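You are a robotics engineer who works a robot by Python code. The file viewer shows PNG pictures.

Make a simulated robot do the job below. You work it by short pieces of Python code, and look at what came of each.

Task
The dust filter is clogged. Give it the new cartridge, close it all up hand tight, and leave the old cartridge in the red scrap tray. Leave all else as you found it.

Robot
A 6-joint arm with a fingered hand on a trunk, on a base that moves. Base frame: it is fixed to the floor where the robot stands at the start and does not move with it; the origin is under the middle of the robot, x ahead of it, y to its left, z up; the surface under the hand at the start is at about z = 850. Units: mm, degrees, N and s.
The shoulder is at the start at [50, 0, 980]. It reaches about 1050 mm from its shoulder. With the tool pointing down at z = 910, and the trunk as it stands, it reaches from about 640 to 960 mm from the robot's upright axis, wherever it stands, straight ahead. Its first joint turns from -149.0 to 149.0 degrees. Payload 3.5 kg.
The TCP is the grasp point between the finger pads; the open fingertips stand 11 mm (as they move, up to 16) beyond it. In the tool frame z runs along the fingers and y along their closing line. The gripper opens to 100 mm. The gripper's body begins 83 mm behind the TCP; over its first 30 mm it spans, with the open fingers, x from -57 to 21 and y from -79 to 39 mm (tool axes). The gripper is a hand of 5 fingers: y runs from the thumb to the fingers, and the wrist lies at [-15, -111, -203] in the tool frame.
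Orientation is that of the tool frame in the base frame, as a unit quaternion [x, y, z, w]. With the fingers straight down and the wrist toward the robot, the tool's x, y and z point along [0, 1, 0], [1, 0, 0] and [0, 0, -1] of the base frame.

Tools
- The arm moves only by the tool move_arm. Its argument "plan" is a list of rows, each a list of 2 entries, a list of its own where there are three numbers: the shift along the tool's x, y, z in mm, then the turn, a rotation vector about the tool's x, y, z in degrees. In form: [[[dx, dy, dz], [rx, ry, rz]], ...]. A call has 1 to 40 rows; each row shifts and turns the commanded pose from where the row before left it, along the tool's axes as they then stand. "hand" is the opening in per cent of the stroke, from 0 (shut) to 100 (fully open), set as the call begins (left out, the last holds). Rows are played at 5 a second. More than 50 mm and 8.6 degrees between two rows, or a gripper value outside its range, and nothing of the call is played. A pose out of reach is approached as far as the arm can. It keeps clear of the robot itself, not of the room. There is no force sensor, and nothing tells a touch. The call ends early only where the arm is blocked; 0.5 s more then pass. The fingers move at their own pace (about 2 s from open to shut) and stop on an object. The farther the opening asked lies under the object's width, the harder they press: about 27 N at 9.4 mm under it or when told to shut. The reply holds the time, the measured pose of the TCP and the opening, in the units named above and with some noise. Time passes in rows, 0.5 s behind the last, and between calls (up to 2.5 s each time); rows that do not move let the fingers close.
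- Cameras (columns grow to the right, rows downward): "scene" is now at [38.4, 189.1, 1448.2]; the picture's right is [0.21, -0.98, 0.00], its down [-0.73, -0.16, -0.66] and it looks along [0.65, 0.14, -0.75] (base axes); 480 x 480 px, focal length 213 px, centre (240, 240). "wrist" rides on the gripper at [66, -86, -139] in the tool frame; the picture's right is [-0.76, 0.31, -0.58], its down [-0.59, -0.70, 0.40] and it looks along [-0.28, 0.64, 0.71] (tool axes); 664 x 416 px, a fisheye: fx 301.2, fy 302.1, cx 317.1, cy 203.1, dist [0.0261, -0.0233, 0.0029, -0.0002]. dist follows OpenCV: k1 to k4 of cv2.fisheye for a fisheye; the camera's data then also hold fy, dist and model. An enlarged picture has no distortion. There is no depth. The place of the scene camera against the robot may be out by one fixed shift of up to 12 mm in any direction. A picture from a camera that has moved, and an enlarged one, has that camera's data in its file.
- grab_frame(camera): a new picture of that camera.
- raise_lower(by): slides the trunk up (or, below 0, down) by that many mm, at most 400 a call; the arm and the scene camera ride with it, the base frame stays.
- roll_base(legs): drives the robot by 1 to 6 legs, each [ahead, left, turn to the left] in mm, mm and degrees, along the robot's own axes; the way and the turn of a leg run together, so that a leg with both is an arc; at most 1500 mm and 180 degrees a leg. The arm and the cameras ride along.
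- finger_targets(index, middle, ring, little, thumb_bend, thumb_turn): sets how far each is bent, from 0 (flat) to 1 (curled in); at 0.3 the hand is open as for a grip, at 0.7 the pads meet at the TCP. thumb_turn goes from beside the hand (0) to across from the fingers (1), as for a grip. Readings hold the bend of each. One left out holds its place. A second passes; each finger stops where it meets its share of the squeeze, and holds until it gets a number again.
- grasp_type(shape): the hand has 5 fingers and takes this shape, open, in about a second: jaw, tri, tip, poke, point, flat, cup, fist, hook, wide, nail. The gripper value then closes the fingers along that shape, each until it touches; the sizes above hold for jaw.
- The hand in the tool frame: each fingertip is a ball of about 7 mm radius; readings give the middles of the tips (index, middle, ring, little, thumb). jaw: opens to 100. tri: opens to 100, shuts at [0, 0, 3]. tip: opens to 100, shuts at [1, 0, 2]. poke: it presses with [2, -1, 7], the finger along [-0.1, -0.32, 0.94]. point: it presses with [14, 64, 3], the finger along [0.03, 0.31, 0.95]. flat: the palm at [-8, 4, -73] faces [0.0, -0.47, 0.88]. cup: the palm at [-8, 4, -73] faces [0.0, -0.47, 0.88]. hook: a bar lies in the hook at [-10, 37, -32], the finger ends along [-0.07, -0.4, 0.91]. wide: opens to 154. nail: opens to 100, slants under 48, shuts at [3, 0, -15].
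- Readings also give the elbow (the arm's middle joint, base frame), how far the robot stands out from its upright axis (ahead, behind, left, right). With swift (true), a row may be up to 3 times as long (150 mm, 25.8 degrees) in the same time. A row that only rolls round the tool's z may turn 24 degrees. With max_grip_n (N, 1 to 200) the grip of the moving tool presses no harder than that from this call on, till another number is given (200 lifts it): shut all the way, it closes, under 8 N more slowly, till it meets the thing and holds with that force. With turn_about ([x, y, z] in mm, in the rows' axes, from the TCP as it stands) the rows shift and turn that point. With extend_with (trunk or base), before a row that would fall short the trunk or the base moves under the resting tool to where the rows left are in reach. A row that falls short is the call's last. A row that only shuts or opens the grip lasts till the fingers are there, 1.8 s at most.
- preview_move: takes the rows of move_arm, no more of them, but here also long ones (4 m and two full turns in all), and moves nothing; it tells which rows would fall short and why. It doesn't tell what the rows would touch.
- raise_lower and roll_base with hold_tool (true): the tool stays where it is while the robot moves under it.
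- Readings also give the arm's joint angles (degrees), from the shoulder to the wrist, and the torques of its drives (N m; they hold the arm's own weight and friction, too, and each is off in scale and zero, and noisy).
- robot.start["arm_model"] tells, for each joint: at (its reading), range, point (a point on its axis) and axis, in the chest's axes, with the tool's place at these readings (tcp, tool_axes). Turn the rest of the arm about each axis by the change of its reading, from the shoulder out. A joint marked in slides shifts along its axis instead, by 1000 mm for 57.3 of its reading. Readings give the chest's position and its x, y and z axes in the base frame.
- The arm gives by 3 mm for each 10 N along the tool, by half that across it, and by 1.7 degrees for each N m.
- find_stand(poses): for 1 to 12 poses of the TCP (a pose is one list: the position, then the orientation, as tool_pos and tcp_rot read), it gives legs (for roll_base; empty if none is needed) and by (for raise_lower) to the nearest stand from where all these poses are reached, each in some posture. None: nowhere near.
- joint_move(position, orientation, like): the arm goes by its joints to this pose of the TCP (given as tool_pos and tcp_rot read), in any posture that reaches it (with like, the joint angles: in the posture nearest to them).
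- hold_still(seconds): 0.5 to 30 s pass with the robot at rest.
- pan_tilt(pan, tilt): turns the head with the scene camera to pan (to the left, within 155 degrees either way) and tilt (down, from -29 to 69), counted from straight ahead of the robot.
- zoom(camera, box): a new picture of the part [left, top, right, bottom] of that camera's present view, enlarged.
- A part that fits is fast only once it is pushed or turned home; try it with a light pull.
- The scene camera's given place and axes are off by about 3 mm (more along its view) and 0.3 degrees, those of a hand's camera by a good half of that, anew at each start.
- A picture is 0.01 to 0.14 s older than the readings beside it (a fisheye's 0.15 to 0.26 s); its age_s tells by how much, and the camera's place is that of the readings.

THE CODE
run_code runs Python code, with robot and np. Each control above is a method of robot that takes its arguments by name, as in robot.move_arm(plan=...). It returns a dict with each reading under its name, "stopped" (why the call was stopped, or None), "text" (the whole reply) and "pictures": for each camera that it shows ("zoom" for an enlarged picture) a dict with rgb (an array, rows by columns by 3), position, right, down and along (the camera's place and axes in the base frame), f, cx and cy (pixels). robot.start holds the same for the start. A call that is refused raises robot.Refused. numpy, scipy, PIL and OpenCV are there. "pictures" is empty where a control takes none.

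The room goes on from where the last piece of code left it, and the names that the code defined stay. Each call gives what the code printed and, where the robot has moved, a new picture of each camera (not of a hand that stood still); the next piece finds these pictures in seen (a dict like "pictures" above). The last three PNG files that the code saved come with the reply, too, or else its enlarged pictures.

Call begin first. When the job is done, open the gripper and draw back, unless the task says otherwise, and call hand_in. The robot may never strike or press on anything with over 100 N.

Request:
begin()

```text
The code runs in /workdir/runs/start0.
clock: 0.0
tool_pos: [736.1, 89.0, 1111.1]
tcp_rot: [0.707, 0.707, 0.001, 0.0]
opening: 99.8
shape: jaw
bend: [0.3, 0.3, 0.3, 0.3, 0.3, 0.98]
fingertips: [[6.2, 55.2, 0.4], [-10.6, 56.6, 4.2], [-28.5, 56.2, 0.1], [-43.0, 52.8, -21.0], [0.7, -58.1, 2.6]]
joint angles: [-7.3, 119.8, 0.0, 10.9, -4.4, -83.1, 6.4]
joint torques: [-0.01, 13.4, 0.18, 11.2, 0.03, 1.1, 0.13]
elbow: [538.8, 63.4, 1262.9]
trunk travel left (down, up): [-475.0, 235.0]
robot x, y, heading: [-3.2, -0.3, 0.0]
stands out: [808.0, 310.0, 310.0, 310.0]
chest position: [-0.9, 1.8, 980.3]
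chest axes: [[1.0, 0.0, 0.0006], [0.0, 1.0, -0.0008], [-0.0006, 0.0008, 1.0]]
head pan, tilt: [12.0, 48.7]
at 0 s; pictures: scene, wrist
```

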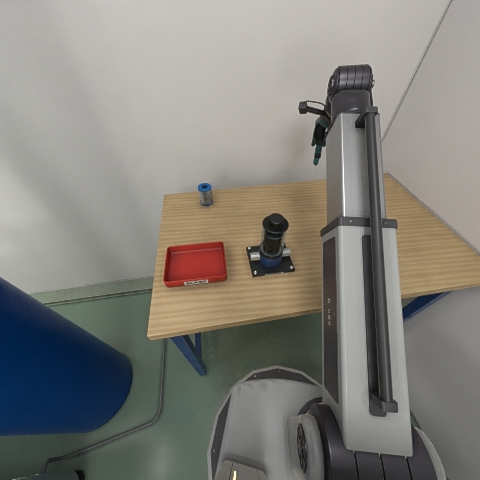

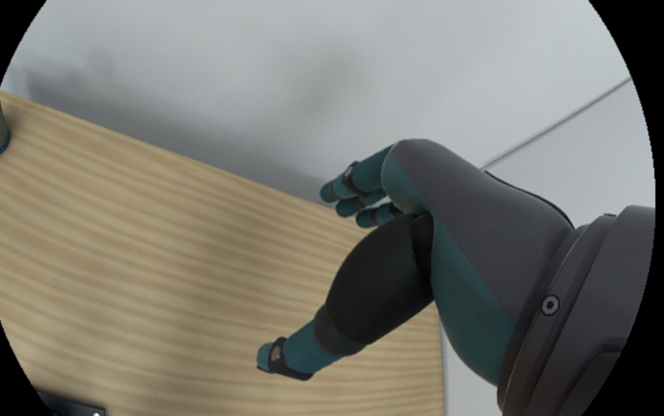

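```python
from PIL import Image
import json
print(robot.start.keys())
print(robot.start["arm_model"])
def save(p,name):
    Image.fromarray(p['rgb']).save(name)
r=robot.zoom(camera='scene',box=[230,200,310,280]); z1=r['pictures']['zoom']; save(z1,'z1.png'); print({k:v for k,v in z1.items() if k!='rgb'}, z1['rgb'].shape)
r=robot.zoom(camera='scene',box=[170,160,250,240]); z2=r['pictures']['zoom']; save(z2,'z2.png')
r=robot.zoom(camera='scene',box=[140,160,320,340]); z3=r['pictures']['zoom']; save(z3,'z3.png')
print(r['text'])
```

```text
dict_keys(['stopped', 'text', 'clock', 'tool_pos', 'tcp_rot', 'opening', 'shape', 'bend', 'fingertips', 'joint angles', 'joint torques', 'elbow', 'trunk travel left (down, up)', 'robot x, y, heading', 'stands out', 'chest position', 'chest axes', 'head pan, tilt', 'pictures', 'arm_model'])
{'at': [-7.34, 119.84, 0.0, 10.87, -4.44, -83.09, 6.41], 'range': [[-147.0, 147.0], [38.0, 138.0], [0.0, 0.0], [0.0, 19.0], [-164.0, 164.0], [-115.0, 115.0], [-172.0, 172.0]], 'point': [[50.5, -0.7, -129.7], [50.5, -0.8, 0.3], [360.4, 38.9, 179.3], [540.8, 62.1, 283.5], [540.8, 62.1, 283.5], [626.9, 73.2, 333.2], [666.0, 73.2, 281.3]], 'axis': [[-0.0006, 0.0008, -1.0], [0.1278, -0.9918, -0.0009], [0.0, 0.0, 0.0], [0.8606, 0.1105, 0.4971], [0.8606, 0.1105, 0.4971], [0.0893, -0.9938, 0.0663], [0.6013, 0.0008, -0.799]], 'slides': [False, False, False, True, False, False, False], 'tcp': [738.0, 88.3, 130.2], 'tool_axes': [[-0.0001, 1.0, 0.0009], [1.0, 0.0001, -0.0006], [-0.0006, 0.0009, -1.0]]}
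{'position': array([  38.4,  189.1, 1448.2]), 'right': array([ 2.073e-01, -9.783e-01,  9.000e-04]), 'down': array([-0.7349, -0.1564, -0.6599]), 'along': array([ 0.6457,  0.1361, -0.7514]), 'f': 1278.9, 'cx': 60.0, 'cy': 240.0, 'age_s': 0.039} (480, 480, 3)
2.67 times; it has an f, cx and cy of its own
at 0 s; pictures: z1.png, z2.png, z3.png
```

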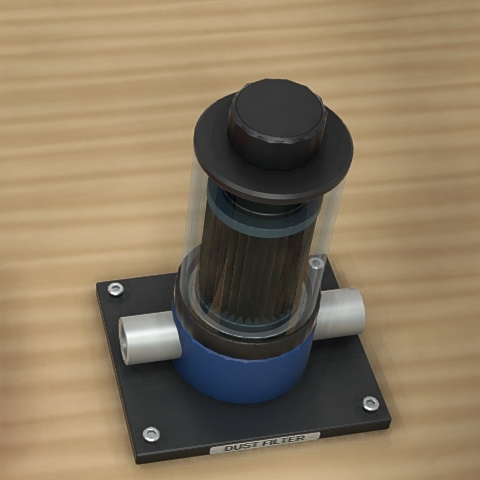

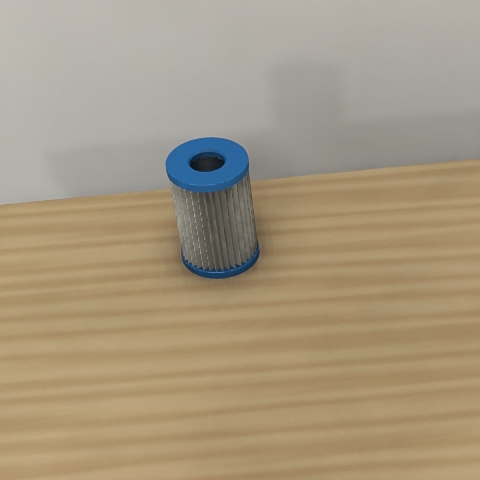

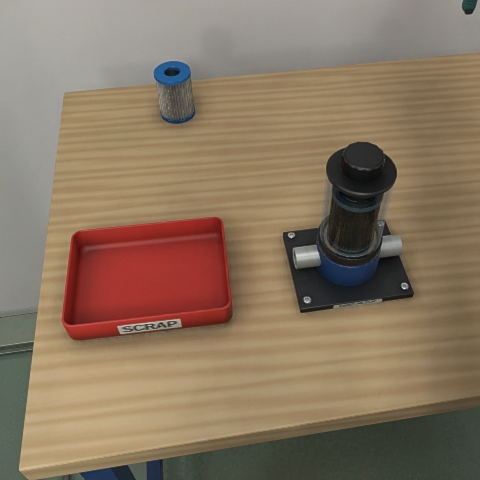

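```python
import cv2
from scipy.spatial.transform import Rotation as Rot
np.set_printoptions(precision=1,suppress=True)
def ray(p,u,v):
    if 'dist' in p and p.get('dist') is not None:
        K=np.array([[p['f'],0,p['cx']],[0,p.get('fy',p['f']),p['cy']],[0,0,1.]])
        xy=cv2.fisheye.undistortPoints(np.array([[[u,v]]],float),K,np.array(p['dist'],float))[0,0]
    else:
        xy=[(u-p['cx'])/p['f'],(v-p['cy'])/p['f']]
    d=np.array(p['along'])+xy[0]*np.array(p['right'])+xy[1]*np.array(p['down'])
    return np.array(p['position'],float),d/np.linalg.norm(d)
def onz(p,u,v,z):
    o,d=ray(p,u,v); return o+d*(z-o[2])/d[2]
def proj(p,X):
    X=np.atleast_2d(np.array(X,float))-np.array(p['position'])
    c=np.stack([X@np.array(p['right']),X@np.array(p['down']),X@np.array(p['along'])],1)
    if 'dist' in p and p.get('dist') is not None:
        r=np.hypot(c[:,0],c[:,1]); th=np.arctan2(r,c[:,2]); k=p['dist']
        td=th*(1+k[0]*th**2+k[1]*th**4+k[2]*th**6+k[3]*th**8)
        return np.stack([p['cx']+p['f']*td*c[:,0]/r,p['cy']+p.get('fy',p['f'])*td*c[:,1]/r],1)
    return np.stack([p['cx']+p['f']*c[:,0]/c[:,2],p['cy']+p['f']*c[:,1]/c[:,2]],1)
def tri(rays):
    A=np.zeros((3,3));b=np.zeros(3)
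    for o,d in rays:
        M=np.eye(3)-np.outer(d,d);A+=M;b+=M@o
    X=np.linalg.solve(A,b)
    return X,[round(float(np.linalg.norm(np.cross(X-o,d))),1) for o,d in rays]
for n,uv in dict(pl1=(97,283),pl2=(136,457),pl3=(391,421),s1=(115,289),s2=(151,435),s3=(371,404),s4=(316,263)).items(): print(n,onz(z1,*uv,858))
print('new',onz(z2,220,254,850))
for n,uv in dict(t1=(64,93),t2=(20,470),t3=(479,397),t4=(479,54)).items(): print(n,onz(z3,*uv,850))
for n,uv in dict(t1=(70,231),t2=(62,326),t3=(232,308),t4=(224,216)).items(): print(n,onz(z3,*uv,880))
for z in range(960,1060,10): print(z,onz(z1,277,109,z))
print({k:v for k,v in robot.start['pictures']['wrist'].items() if k!='rgb'})
r=robot.zoom(camera='scene',box=[255,210,295,250]); save(r['pictures']['zoom'],'z1.png')
```

```text
pl1 [516.8 267.3 858. ]
pl2 [403.  224.3 858. ]
pl3 [454.4  91.8 858. ]
s1 [514.5 256.  858. ]
s2 [418.3 218.6 858. ]
s3 [463.4 103.1 858. ]
s4 [559.7 140.7 858. ]
new [738.6 487.5 850. ]
t1 [749.2 695.5 850. ]
t2 [165.9 468.4 850. ]
t3 [339.6  15.5 850. ]
t4 [1020.1   -6.9  850. ]
t1 [443.9 534.7 880. ]
t2 [312.2 483.6 880. ]
t3 [375.2 301.1 880. ]
t4 [510.2 346.4 880. ]
960 [578.4 179.2 960. ]
970 [567.3 179.4 970. ]
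980 [556.3 179.6 980. ]
990 [545.2 179.8 990. ]
1000 [ 534.1  180.  1000. ]
1010 [ 523.1  180.2 1010. ]
1020 [ 512.   180.4 1020. ]
1030 [ 500.9  180.6 1030. ]
1040 [ 489.9  180.8 1040. ]
1050 [ 478.8  181.  1050. ]
{'position': array([ 650.9,  156.2, 1249.9]), 'right': array([ 0.3, -0.8,  0.6]), 'down': array([-0.7, -0.6, -0.4]), 'along': array([ 0.6, -0.3, -0.7]), 'f': 301.2, 'cx': 317.1, 'cy': 203.1, 'fy': 302.1, 'dist': array([ 0., -0.,  0., -0.]), 'model': 'fisheye', 'age_s': 0.172}
at 0 s; pictures: z1.png
```

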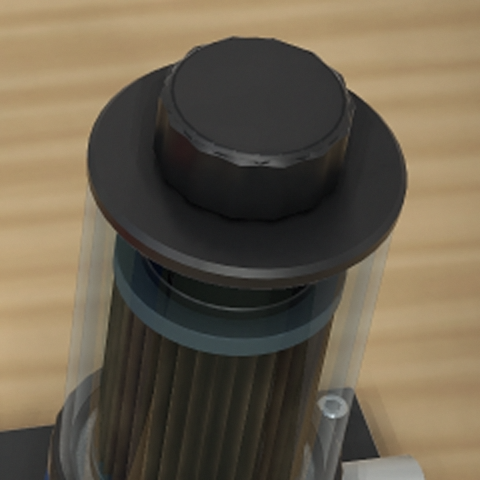

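```python
ims=[]
for pan,tilt in [(75,55),(150,55),(-60,55),(-140,55)]:
    r=robot.pan_tilt(pan=pan,tilt=tilt)
    p=r['pictures'].get('scene') or robot.grab_frame(camera='scene')['pictures']['scene']
    ims.append(p)
M=np.vstack([np.hstack([ims[0]['rgb'],ims[1]['rgb']]),np.hstack([ims[2]['rgb'],ims[3]['rgb']])])
Image.fromarray(M).save('around.png')
r=robot.pan_tilt(pan=20,tilt=48)
print(r['text'])
s0=robot.start['pictures']['scene']
for uv in [(132,375),(120,410),(85,432),(125,355),(203,373)]: print(uv,onz(s0,*uv,0))
```

```text
clock: 11.8
tool_pos: [736.2, 89.1, 1110.9]
tcp_rot: [0.707, 0.707, 0.001, 0.001]
opening: 99.8
shape: jaw
bend: [0.3, 0.3, 0.3, 0.3, 0.3, 0.98]
fingertips: [[6.2, 55.2, 0.4], [-10.6, 56.6, 4.2], [-28.5, 56.2, 0.1], [-43.0, 52.8, -21.0], [0.7, -58.1, 2.6]]
joint angles: [-7.4, 119.8, 0.0, 10.9, -4.5, -83.1, 6.4]
joint torques: [-0.3, 13.43, -0.25, 10.8, 0.05, 1.01, 0.1]
elbow: [538.8, 63.4, 1262.9]
trunk travel left (down, up): [-475.0, 235.0]
robot x, y, heading: [-3.2, -0.3, 0.0]
stands out: [808.0, 310.0, 310.0, 310.0]
chest position: [-0.9, 1.8, 980.3]
chest axes: [[1.0, 0.0, 0.0006], [0.0, 1.0, -0.0008], [-0.0006, 0.0008, 1.0]]
head pan, tilt: [19.9, 47.9]
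(132, 375) [131.7 848.6   0. ]
(120, 410) [-26.2 825.9   0. ]
(85, 432) [-141.1  949.     0. ]
(125, 355) [218.1 946.6   0. ]
(203, 373) [226.7 448.4   0. ]
at 12 s; pictures: scene, wrist, around.png
```

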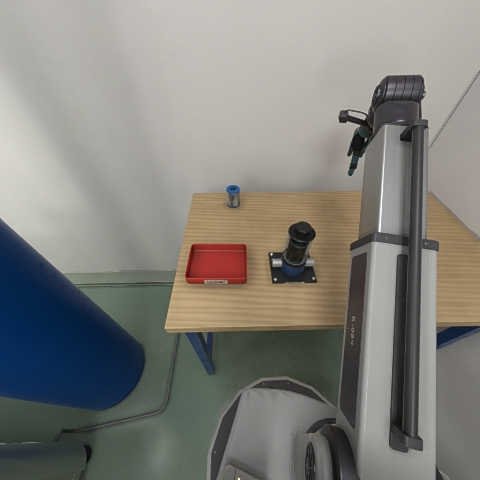

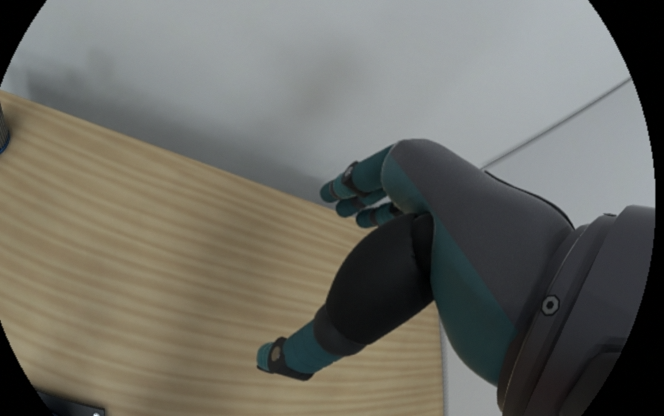

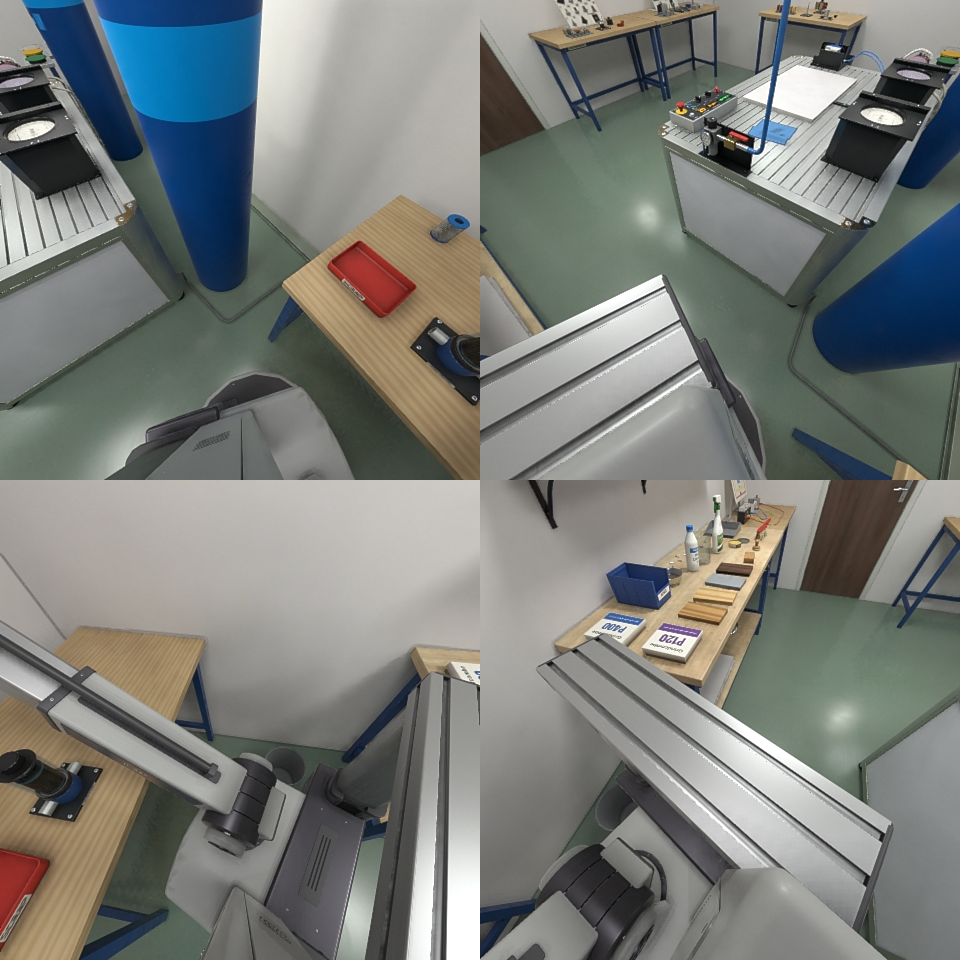

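```python
for uv in [(183,298),(10,405),(222,291),(222,322),(272,340)]: print('a',uv,onz(ims[0],*uv,0))
for uv in [(793-480,305),(683-480,233),(813-480,330),(790-480,370)]: print('b',uv,onz(ims[1],*uv,0))
for uv in [(345,760-480),(213,740-480),(285,775-480)]: print('c',uv,onz(ims[2],*uv,0))
for uv in [(417,648-480)]: print('c',uv,onz(ims[2],*uv,850))
for uv in [(700-480,690-480),(556-480,645-480),(797-480,507-480)]: print('d',uv,onz(ims[3],*uv,850))
for i in ims: print(i['position'])
AM=robot.start['arm_model']
def fk(q):
    T=np.eye(4); T[:3,:3]=np.array(AM['tool_axes']).T; T[:3,3]=AM['tcp']
    for i in reversed(range(7)):
        a=np.array(AM['axis'][i]); 
        if np.linalg.norm(a)<0.5: continue
        a=a/np.linalg.norm(a); d=np.radians(q[i]-AM['at'][i]); M=np.eye(4)
        if AM['slides'][i]: M[:3,3]=a*d*1000
        else:
            R=Rot.from_rotvec(a*d).as_matrix(); p=np.array(AM['point'][i]); M[:3,:3]=R; M[:3,3]=p-R@p
        T=M@T
    return T
from scipy.optimize import least_squares
RNG=np.array(AM['range'])
def ik(pos,R,q0,chest):
    idx=[0,1,3,4,5,6]
    def f(x):
        q=np.zeros(7); q[idx]=x; T=fk(q)
        return np.r_[T[:3,3]+chest-pos,200*Rot.from_matrix(T[:3,:3]@R.T).as_rotvec()]
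    s=least_squares(f,np.array(q0)[idx]); q=np.zeros(7); q[idx]=s.x
    return q,s.cost
R0=np.array([[0,1,0],[1,0,0],[0,0,-1.]]).T
def Rz(a): return Rot.from_euler('z',a,degrees=True).as_matrix()
def Rd(yaw): return Rz(yaw)@R0
for sgn in (1,-1):
    q=AM['at']
    for yaw in range(0,181,20):
        q,c=ik(np.array([50+640,0,1030.]),Rd(sgn*yaw),q,np.array([0,0,1215.])); print(sgn*yaw,q,round(c,2))
```

```text
a (183, 298) [-271.6  849.7    0. ]
a (10, 405) [-1228.5   498.7    -0. ]
a (222, 291) [ -0.1 829.6   0. ]
a (222, 322) [-44.6 623.6   0. ]
a (272, 340) [232.3 438.4   0. ]
b (313, 305) [-273.9  873.6    0. ]
b (203, 233) [-1206.4   478.2    -0. ]
b (333, 330) [-87.5 876.8   0. ]
b (310, 370) [  7.7 606.    0. ]
c (345, 280) [-340.7 -848.3    0. ]
c (213, 260) [ 586.9 -505.5    0. ]
c (285, 295) [  -6.7 -524.6    0. ]
c (417, 168) [-282.7 -986.6  850. ]
d (220, 210) [-480.4 -291.5  850. ]
d (76, 165) [-266. -975.  850.]
d (317, 27) [-3236.7 -1367.8   850. ]
[ -25.4  247.6 1439.2]
[-114.3  210.6 1439.1]
[  -6.2  102.7 1439.3]
[-106.4  120.4 1439.2]
0 [  1.5  92.    0.    2.8   1.1 -54.9  -1.9] 0.0
20 [  5.4  91.9   0.    3.6  17.5 -58.9 -30.1] 0.0
40 [  8.3  91.8   0.    5.2  28.9 -68.  -53.6] 0.0
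60 [  9.8  91.7   0.    7.2  35.  -79.4 -72.6] 0.0
80 [  9.9  91.6   0.    9.4  37.  -91.2 -89. ] 0.0
100 [   9.    91.5    0.    11.6   35.6 -102.5 -104.5] 0.0
120 [   7.1   91.5    0.    13.4   31.3 -112.5 -120.3] 0.0
140 [   4.6   91.4    0.    14.7   23.8 -120.6 -137.7] 0.0
160 [   1.8   91.4    0.    15.4   13.4 -126.2 -157.2] 0.0
180 [  -1.2   91.4    0.    15.5    0.9 -128.3 -178.5] 0.0
0 [  1.5  92.    0.    2.8   1.1 -54.9  -1.9] 0.0
-20 [ -2.7  91.9   0.    2.9 -15.9 -58.1  27. ] 0.0
-40 [ -6.4  91.9   0.    3.9 -28.3 -67.1  51.8] 0.0
-60 [ -8.9  91.8   0.    5.6 -35.  -78.9  71.9] 0.0
-80 [-10.1  91.7   0.    7.7 -37.1 -91.4  89.1] 0.0
-100 [  -9.9   91.6    0.    10.   -35.6 -103.1  105.2] 0.0
-120 [  -8.7   91.5    0.    12.   -30.8 -113.4  121.8] 0.0
-140 [  -6.7   91.4    0.    13.8  -22.9 -121.5  139.9] 0.0
-160 [  -4.1   91.4    0.    15.   -11.9 -126.7  160. ] 0.0
-180 [  -1.2   91.4    0.    15.5    0.9 -128.3  181.5] 0.0
at 12 s; pictures: none, as the robot has not moved
```

```python
last=None; CP=None; CR=None
def upd(r,sync=False):
    global last,CP,CR
    last=r
    if sync or CP is None:
        CP=np.array(r['tool_pos'],float); CR=Rot.from_quat(r['tcp_rot']).as_matrix()
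    return r
def brief(r=None):
    r=r or last
    R=Rot.from_quat(r['tcp_rot']).as_matrix()
    e=Rot.from_matrix(R@CR.T).as_rotvec(degrees=True)
    print('t',r['clock'],'pos',np.array(r['tool_pos']),'err',np.array(r['tool_pos'])-CP,'roterr',e,'open',r['opening'],'stop',r['stopped'],'\n  q',r['joint angles'],'tau',r['joint torques'])
r=upd(robot.raise_lower(by=215),True); brief()
r=upd(robot.roll_base(legs=[[-185,130,0],[0,0,12]]),True); print(r['text'])
r=upd(robot.pan_tilt(pan=-8,tilt=48),True)
```

```text
t 14.8 pos [ 736.1   91.2 1325.3] err [0. 0. 0.] roterr [0. 0. 0.] open 99.8 stop None 
  q [-7.4, 119.8, 0.0, 10.8, -4.5, -83.1, 6.4] tau [0.16, 13.98, -0.51, 11.3, 0.0, 0.99, 0.09]
clock: 17.4
tool_pos: [516.4, 372.2, 1326.1]
tcp_rot: [0.629, 0.777, -0.001, 0.002]
opening: 99.8
shape: jaw
bend: [0.3, 0.3, 0.3, 0.3, 0.3, 0.98]
fingertips: [[6.2, 55.2, 0.4], [-10.6, 56.6, 4.2], [-28.5, 56.2, 0.1], [-43.0, 52.8, -21.0], [0.7, -58.1, 2.6]]
joint angles: [-7.4, 119.8, 0.0, 10.9, -4.6, -83.1, 6.4]
joint torques: [-0.32, 13.12, 0.09, 10.93, 0.13, 1.15, 0.0]
elbow: [332.6, 304.7, 1480.2]
trunk travel left (down, up): [-690.0, 20.0]
robot x, y, heading: [-186.6, 130.9, 12.1]
stands out: [807.0, 329.0, 318.0, 310.0]
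chest position: [-186.7, 130.9, 1194.5]
chest axes: [[0.978, 0.2087, 0.0006], [-0.2087, 0.978, -0.0005], [-0.0007, 0.0004, 1.0]]
head pan, tilt: [19.9, 47.9]
at 19 s; pictures: scene, wrist
```

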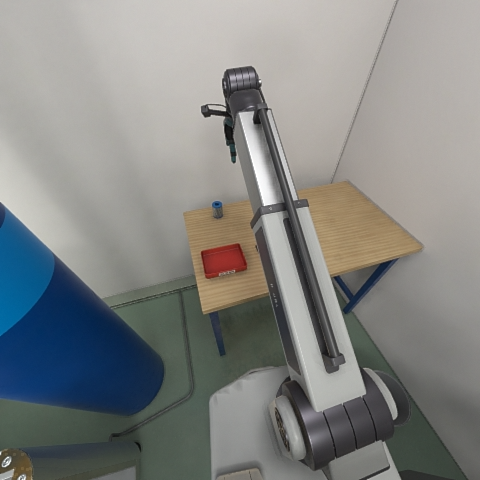

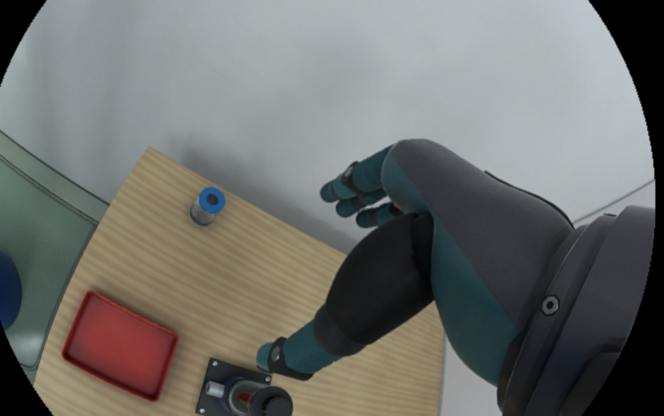

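```python
def Rx(a): return Rot.from_euler('x',a,degrees=True).as_matrix()
def Ry(a): return Rot.from_euler('y',a,degrees=True).as_matrix()
def mkrows(wps,step=30,astep=7,P=None,R=None):
    P=CP.copy() if P is None else P; R=CR.copy() if R is None else R
    rows=[];poses=[]
    for wp in wps:
        p1=P if wp[0] is None else np.array(wp[0],float); R1=R if wp[1] is None else wp[1]
        rv=Rot.from_matrix(R.T@R1).as_rotvec()
        n=max(1,int(np.ceil(max(np.linalg.norm(p1-P)/step,np.degrees(np.linalg.norm(rv))/astep)-1e-6)))
        P0,Ra=P.copy(),R.copy()
        for i in range(1,n+1):
            pn=P0+(p1-P0)*i/n; Rn=Ra@Rot.from_rotvec(rv*i/n).as_matrix()
            rows.append([(R.T@(pn-P)).round(4).tolist(),Rot.from_matrix(R.T@Rn).as_rotvec(degrees=True).round(4).tolist()])
            P,R=pn,Rn; poses.append((P,R))
    return rows,poses
def go(*wps,step=30,astep=7,hold=0,quiet=False,**kw):
    global CP,CR
    rows,poses=mkrows(wps,step,astep)
    for i in range(hold):
        rows.append([[0,0,0],[0,0,0]]); poses.append(poses[-1] if poses else (CP,CR))
    for i in range(0,len(rows),40):
        r=robot.move_arm(plan=rows[i:i+40],**kw); upd(r)
        CP,CR=poses[min(i+40,len(rows))-1]
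        if r['stopped']:
            print('STOPPED',r['text']); brief(); upd(r,True); return r
    if not quiet: brief()
    return r
def prev(*wps,**kw):
    rows,_=mkrows(wps,step=150,astep=20); print(robot.preview_move(plan=rows[:40])['text'])
def Rof(r=None): return Rot.from_quat((r or last)['tcp_rot']).as_matrix()
def zoomat(cam,X,half,name=None):
    p=robot.grab_frame(camera=cam)['pictures'][cam]
    u,v=proj(p,X)[0]; h,w=p['rgb'].shape[:2]
    u=np.clip(u,half,w-half); v=np.clip(v,half,h-half)
    z=robot.zoom(camera=cam,box=[int(u-half),int(v-half),int(u+half),int(v+half)])['pictures']['zoom']
    if name: save(z,name)
    return z
H=np.array([489,179.5])
Rv=Rd(75)@Rx(-35)
print(Rv)
prev(([570,40,1200],Rv),([570,40,980],Rv))
```

```text
[[-1.   0.2  0.1]
 [ 0.3  0.8  0.6]
 [ 0.   0.6 -0.8]]
would fall short: row 4, 5, 6 (row 4: the arm would meet the robot's body; short by 70.0 mm and 14.0 degrees; another posture of the arm reaches the last pose; with extend_with the robot looks for a place from which the rows are in reach)
fingertips at the last pose, as now bent (base frame): [[576.0, 84.0, 1011.0], [594.0, 83.0, 1009.0], [610.0, 76.0, 1012.0], [620.0, 58.0, 1027.0], [558.0, -6.0, 944.0]]
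at 19 s; pictures: scene, wrist
```

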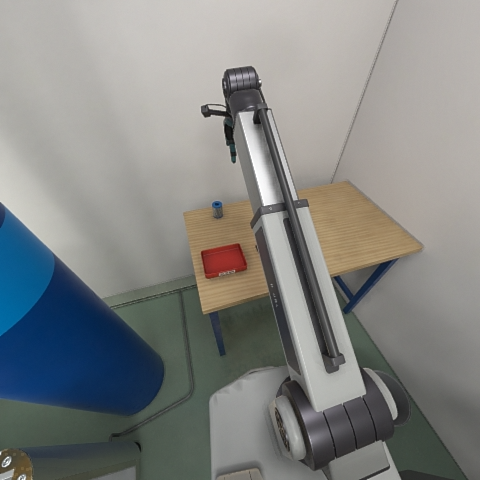

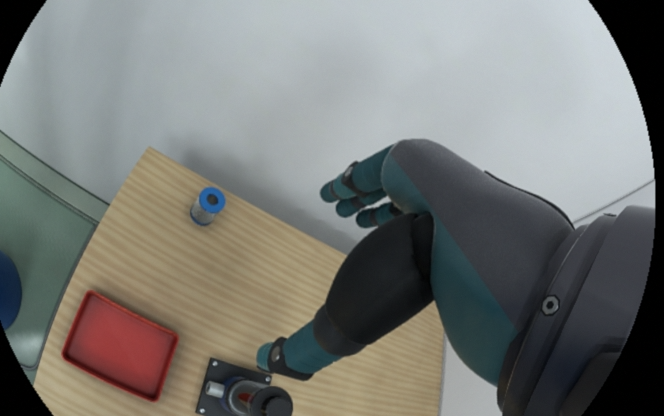

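```python
def prevl(*wps,step=150,astep=20):
    rows,poses=mkrows(wps,step=step,astep=astep); t=robot.preview_move(plan=rows[:40])['text']; print(len(rows),t.split('\n')[0])
    return poses
base=[([489,180,1200],Rd(0)),([489,180,1035],Rd(0))]
print(len(mkrows(base,150,20)[0]))
prevl(*base,*[(None,Rd(a)) for a in range(10,150,10)])
prevl(*base,*[(None,Rd(-a)) for a in range(10,150,10)])
for yaw,pit,p in [(45,-35,[540,40,980]),(-60,-35,[420,280,980]),(-40,-35,[450,300,980]),(-90,-35,[450,320,980]),(20,-35,[560,30,980])]:
    Rv=Rd(yaw)@Rx(pit); print(yaw,pit,'cam',p+Rv@np.array([66,-86,-139]),Rv@np.array([-.28,.64,.71]))
    prevl(([p[0],p[1],1200],Rv),(p,Rv))
```

```text
4
18 would fall short: row 12, 13, 14, 15, 16, 17, 18 (row 12: the arm would meet the robot's body; short by 0.0 mm and 6.0 degrees; no clear posture reaches the last pose from here; it does with the base 0.0 mm ahead and -200.0 to the left; it does with the tool turned by [-10.0, -11.0, 0.0] degrees about the base axes; with extend_with the robot looks for a place from which the rows are in reach)
18 would fall short: row 17, 18 (row 17: joint 5 at its end (1 is at the shoulder); short by 2.0 mm and 12.0 degrees; no clear posture reaches the last pose from here; it does with the base 212.0 mm ahead and 212.0 to the left; it does with the tool turned by [10.0, -11.0, 0.0] degrees about the base axes; with extend_with the robot looks for a place from which the rows are in reach)
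45 -35 cam [ 387.1  -19.5 1044.5] [ 0.9  0.5 -0.2]
5 every row is in reach
-60 -35 cam [ 402.1  443.1 1044.5] [ 0.2 -0.9 -0.2]
6 every row is in reach
-40 -35 cam [ 377.4  447.1 1044.5] [ 0.5 -0.8 -0.2]
6 every row is in reach
-90 -35 cam [ 516.   470.2 1044.5] [-0.3 -0.9 -0.2]
8 would fall short: row 6, 7, 8 (row 6: joint 5 at its end (1 is at the shoulder); short by 20.0 mm and 15.0 degrees; no clear posture reaches the last pose from here; it does with the base 71.0 mm ahead and 71.0 to the left; it does with the tool turned by [15.0, 0.0, 0.0] degrees about the base axes; with extend_with the robot looks for a place from which the rows are in reach)
20 -35 cam [ 396.3   40.7 1044.5] [ 1.   0.1 -0.2]
5 every row is in reach
at 19 s; pictures: scene, wrist
```

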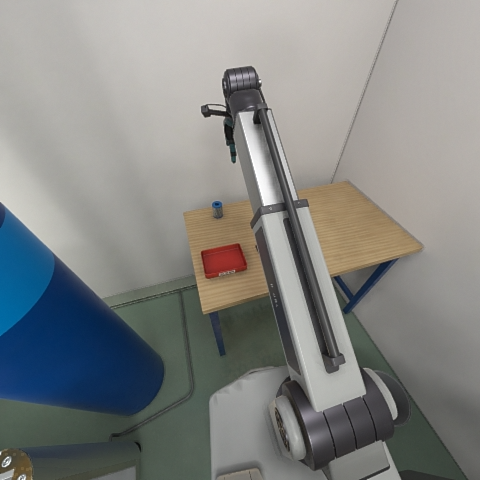

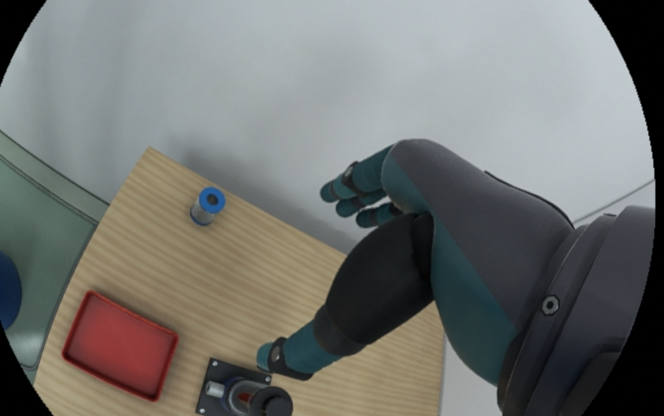

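```python
Rv=Rd(-60)@Rx(-35)
go(([410,295,1200],Rv),([410,295,965],Rv),hold=3)
v1=zoomat('wrist',[489,180,950],110,'v1.png')
v1b=zoomat('wrist',[489,180,1000],45,'v1b.png')
v1c=zoomat('wrist',[489,180,900],45,'v1c.png')
print({k:v for k,v in v1.items() if k!='rgb'},v1['rgb'].shape)
```

```text
t 24.2 pos [410.3 292.3 962.5] err [ 0.3 -2.7 -2.5] roterr [-0.1  0.2  0.1] open 99.8 stop None 
  q [-24.9, 76.6, 0.0, 4.3, -70.8, -92.3, 104.7] tau [-0.61, 11.79, -0.07, -5.03, -1.35, -0.46, 0.13]
{'position': array([ 393.9,  455.1, 1029.3]), 'right': array([-0.7, -0.3,  0.7]), 'down': array([-0.7,  0. , -0.7]), 'along': array([ 0.2, -1. , -0.2]), 'f': 806.0, 'cx': 439.5, 'cy': 365.3, 'age_s': 0.181} (664, 664, 3)
at 24 s; pictures: scene, wrist, v1.png, v1b.png, v1c.png
```

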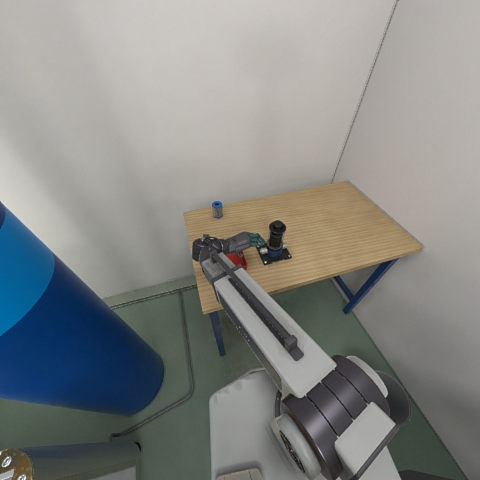

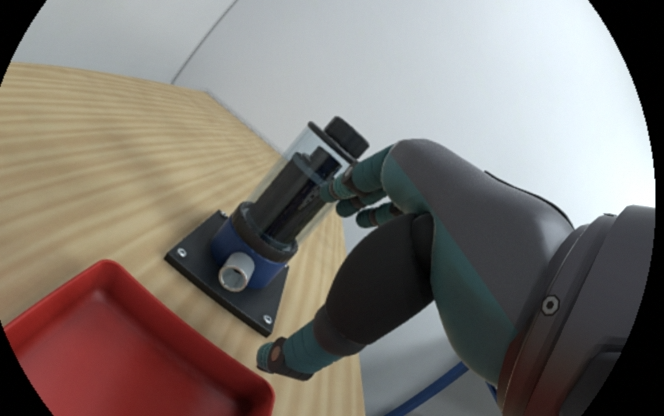

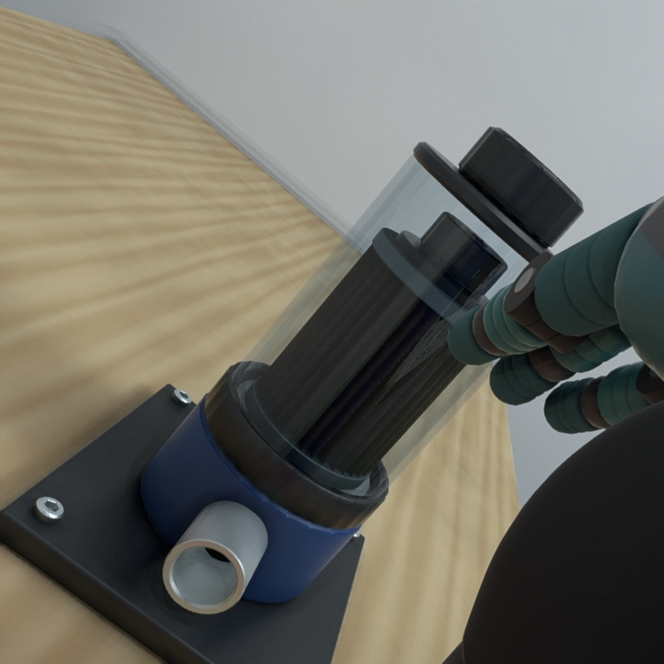

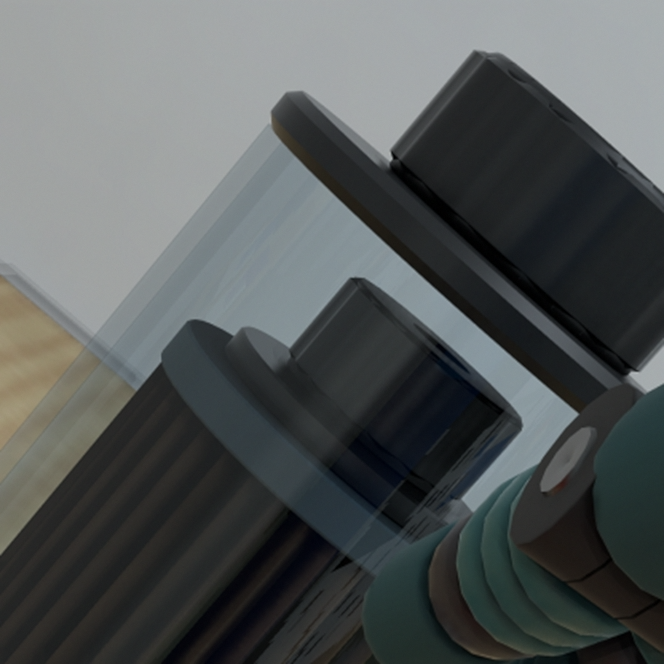

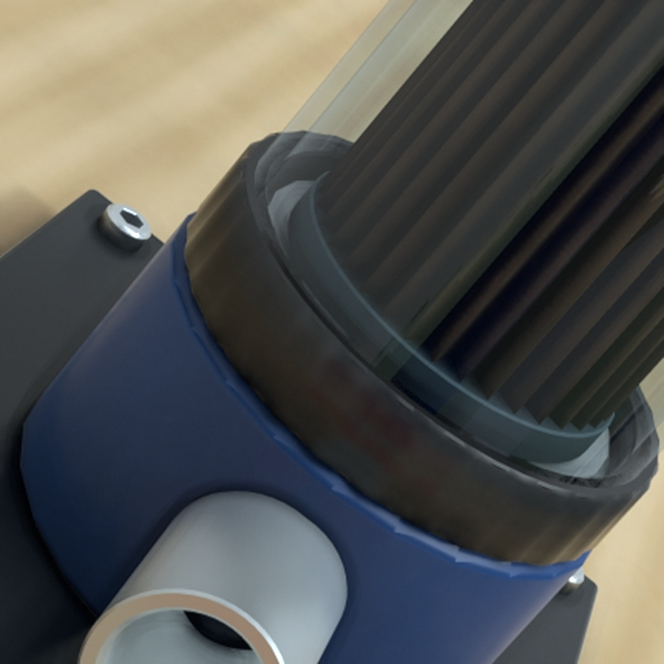

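```python
from PIL import ImageDraw
def planeview(p,O,ex,ey,xr,yr,s=4,grid=10,lab=True,gain=1.0):
    xs=np.arange(xr[0],xr[1],1/s); ys=np.arange(yr[1],yr[0],-1/s)
    X,Y=np.meshgrid(xs,ys)
    P=np.array(O,float)+X[...,None]*np.array(ex)+Y[...,None]*np.array(ey)
    uv=proj(p,P.reshape(-1,3)).reshape(X.shape+(2,)).astype(np.float32)-0.5
    im=cv2.remap(p['rgb'],uv[...,0],uv[...,1],cv2.INTER_CUBIC)
    if gain!=1: im=(255*(im/255.)**(1/gain)).astype(np.uint8)
    im=Image.fromarray(im); d=ImageDraw.Draw(im,'RGBA')
    if grid:
        for x in np.arange(np.ceil(xr[0]/grid)*grid,xr[1],grid):
            u=(x-xr[0])*s; d.line([u,0,u,im.size[1]],fill=(255,255,0,110 if x==0 else 45)); d.text((u+2,0),'%d'%x,fill=(255,0,0,255))
        for y in np.arange(np.ceil(yr[0]/grid)*grid,yr[1],grid):
            v=(yr[1]-y)*s; d.line([0,v,im.size[0],v],fill=(255,255,0,110 if y==0 else 45)); d.text((0,v-10),'%d'%y,fill=(255,0,0,255))
    return im
def side(p,C,xr=(-60,60),zr=(840,1060),**k):
    d=np.array([C[0],C[1],0.])-np.array([p['position'][0],p['position'][1],0]); d/=np.linalg.norm(d)
    return planeview(p,[C[0],C[1],0],[d[1],-d[0],0],[0,0,1],xr,zr,**k)
def top(p,C,z,h=50,**k):  # right = -y, up = +x
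    return planeview(p,[C[0],C[1],z],[0,-1,0],[1,0,0],(-h,h),(-h,h),**k)
def hcat(ims,name):
    W=sum(i.size[0] for i in ims);Hh=max(i.size[1] for i in ims); M=Image.new('RGB',(W,Hh));x=0
    for i in ims: M.paste(i,(x,0)); x+=i.size[0]
    M.save(name)
Rv2=Rd(45)@Rx(-35)
go(([410,295,1130],None),([520,180,1150],Rd(0)@Rx(-20)),([540,40,1130],Rv2),([540,40,965],Rv2),hold=3)
v2=zoomat('wrist',[489,180,950],130,'v2.png')
hcat([side(v1,H,gain=1.5),side(v2,H,gain=1.5)],'sides.png')
```

```text
t 26.6 pos [ 455.8  248.3 1137.9] err [-84.2 208.3 172.9] roterr [ -3.1   6.3 -81.5] open 99.8 stop None 
  q [-14.6, 97.9, 0.0, 0.3, -60.8, -70.2, 68.7] tau [0.13, 11.23, 0.47, 3.18, -1.26, 0.59, 0.1]
at 27 s; pictures: scene, wrist, v2.png, sides.png
```

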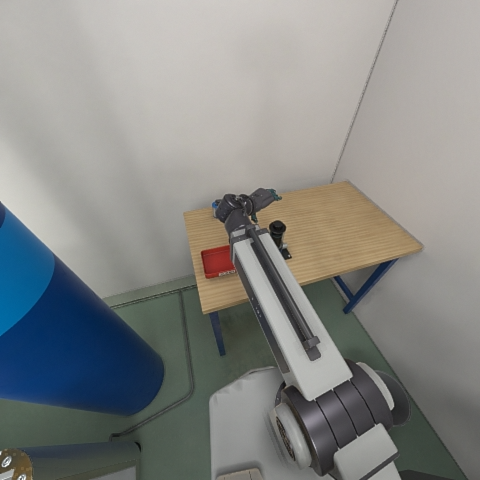

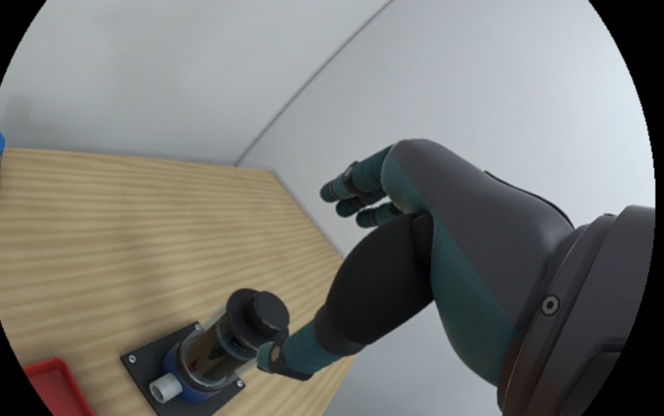

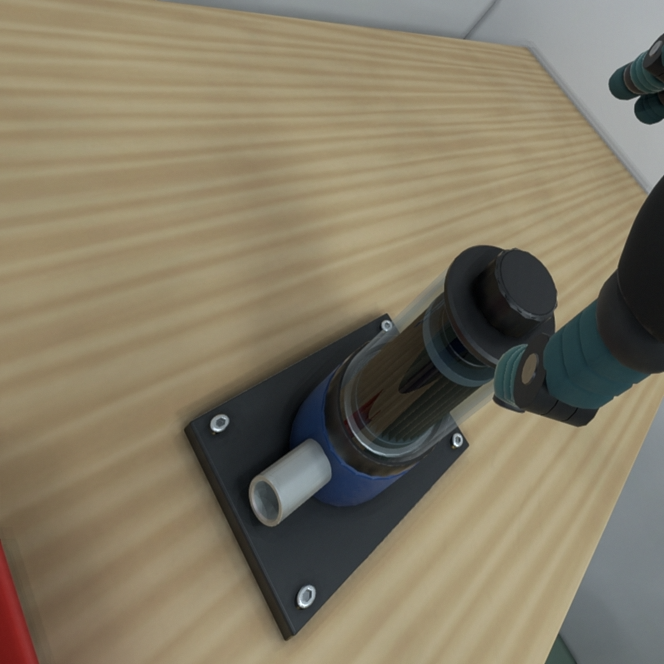

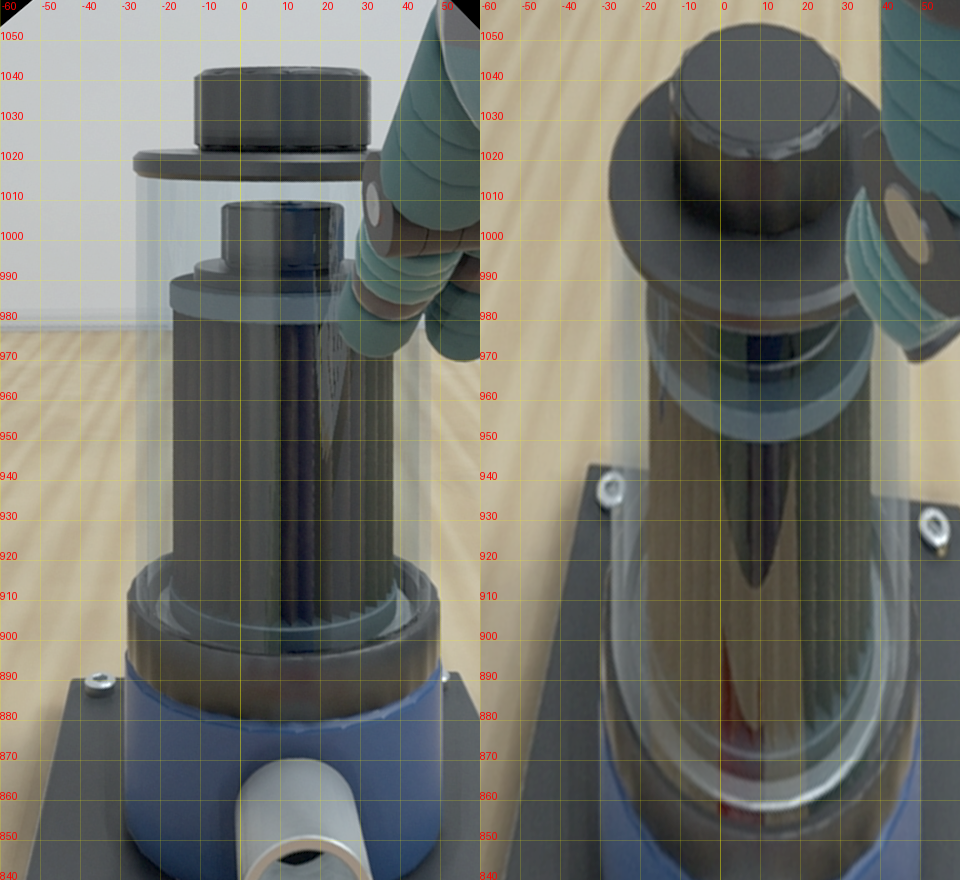

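```python
print(last['text'])
v2a=v2
def go(*wps,step=30,astep=7,hold=0,quiet=False,check=True,**kw):
    global CP,CR
    rows,poses=mkrows(wps,step,astep)
    for i in range(hold):
        rows.append([[0,0,0],[0,0,0]]); poses.append(poses[-1] if poses else (CP,CR))
    if check and wps:
        t=robot.preview_move(plan=mkrows(wps,60,15)[0][:40])['text']
        if 'every row is in reach' not in t: raise Exception(t)
    for i in range(0,len(rows),40):
        r=robot.move_arm(plan=rows[i:i+40],**kw); upd(r)
        CP,CR=poses[min(i+40,len(rows))-1]
        e=np.linalg.norm(np.array(r['tool_pos'])-CP)
        if r['stopped'] or 'short' in r['text'] or e>15:
            print('STOPPED/SHORT',r['text']); brief(); upd(r,True); raise Exception('stopped')
    if not quiet: brief()
    return r
def sync():
    upd(robot.hold_still(seconds=0.5),True)
sync()
go(([590,180,1150],Rd(0)@Rx(-20)),([570,40,1130],Rv2),([540,40,965],Rv2),hold=3)
v2=zoomat('wrist',[480,176,950],130,'v2.png')
hcat([side(v1,[480,176],gain=1.5),side(v2,[480,176],gain=1.5)],'sides.png')
```

```text
clock: 26.6
tool_pos: [455.8, 248.3, 1137.9]
tcp_rot: [0.862, 0.441, 0.095, 0.233]
opening: 99.8
shape: jaw
bend: [0.3, 0.3, 0.3, 0.3, 0.3, 0.98]
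fingertips: [[6.2, 55.2, 0.4], [-10.6, 56.6, 4.2], [-28.5, 56.2, 0.1], [-43.0, 52.8, -21.0], [0.7, -58.1, 2.6]]
joint angles: [-14.6, 97.9, 0.0, 0.3, -60.8, -70.2, 68.7]
joint torques: [0.13, 11.23, 0.47, 3.18, -1.26, 0.59, 0.1]
elbow: [205.4, 311.8, 1247.5]
out of reach, approached as far as the arm can: row 10 (row 10: joint 3 at its end (1 is at the shoulder); short by 8.0 mm and 3.0 degrees)
joints allow a turn about the tool's z of: [80.0, 0.0]
trunk travel left (down, up): [-690.0, 20.0]
robot x, y, heading: [-186.5, 130.9, 12.1]
stands out: [700.0, 329.0, 318.0, 310.0]
chest position: [-186.9, 131.1, 1194.5]
chest axes: [[0.9781, 0.2082, 0.0008], [-0.2082, 0.9781, -0.0008], [-0.0009, 0.0006, 1.0]]
head pan, tilt: [-8.0, 47.9]
t 32.4 pos [540.6  39.7 963.5] err [ 0.6 -0.3 -1.5] roterr [ 0.1 -0.2  0.2] open 99.8 stop None 
  q [37.4, 77.9, 0.0, 7.6, 75.3, -68.0, -96.2] tau [-0.49, 13.28, -0.05, -4.93, 1.48, -0.06, 0.06]
at 32 s; pictures: scene, wrist, v2.png, sides.png
```

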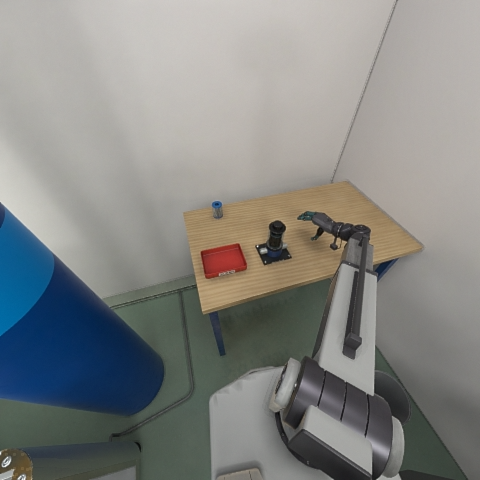

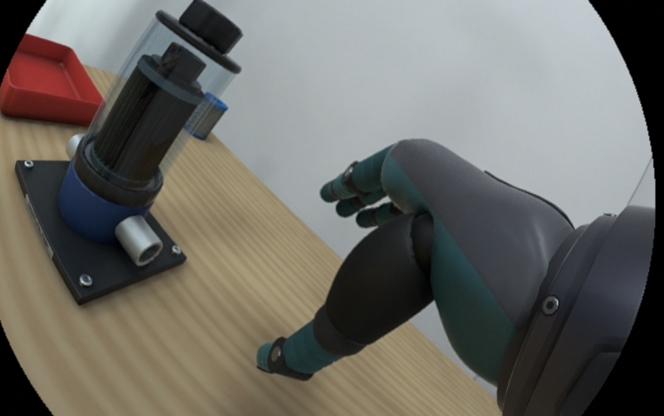

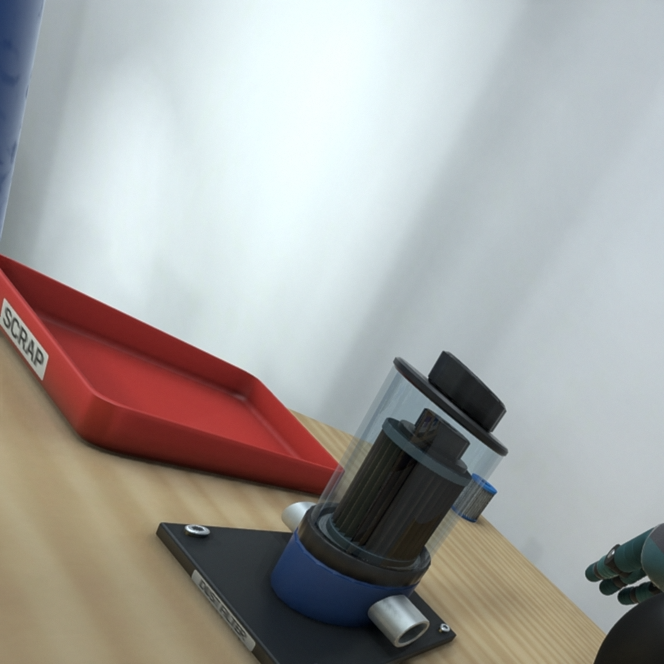

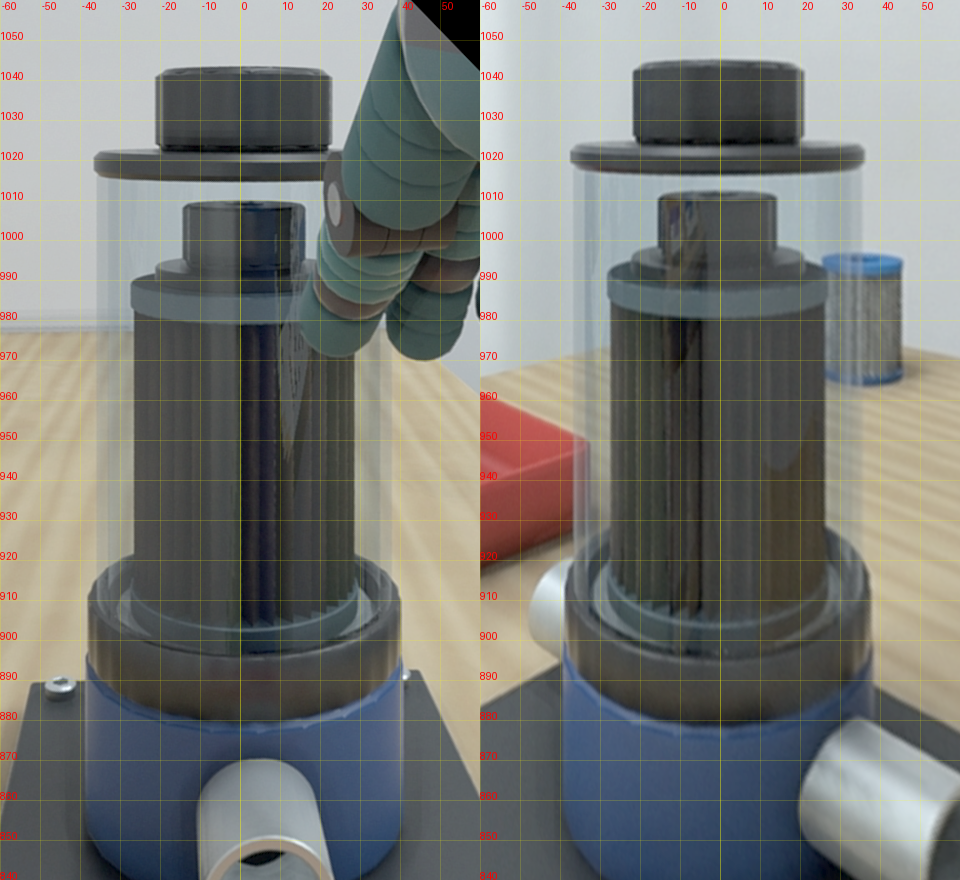

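```python
H=np.array([479.5,178.5])
def snap(X,half,name=None,cam='wrist'):
    z=zoomat(cam,X,half,name); z=dict(z); z['P']=np.array(last['tool_pos']); z['R']=Rof(); return z
cal=[]
cal.append(snap([*H,860],110))
go(([540,40,1110],None),([540,100,1110],Rd(45)))
for yaw,off in [(60,(70,20)),(30,(90,-20)),(-20,(80,-30)),(-60,(70,10)),(-100,(80,30))]:
    R=Rd(yaw); p=np.array([*H,1100.])-R@np.array([off[0],off[1],0])
    go((p,R),hold=3,quiet=True)
    cal.append(snap([*H,880],95))
ims=[top(c,H,860,h=90,s=2.5,grid=0) for c in cal]
M=Image.new('RGB',(1350,900))
for i,im in enumerate(ims): M.paste(im,(450*(i%3),450*(i//3)))
M.save('cal.png')
```

```text
t 34.9 pos [ 540.5   99.1 1110.5] err [ 0.5 -0.9  0.5] roterr [-0.1 -0.2  0.1] open 99.9 stop None 
  q [24.1, 100.7, 0.0, 8.8, 30.9, -79.9, -57.1] tau [-0.16, 14.36, -0.06, 4.46, 1.06, 0.69, 0.03]
at 44 s; pictures: scene, wrist, cal.png
```

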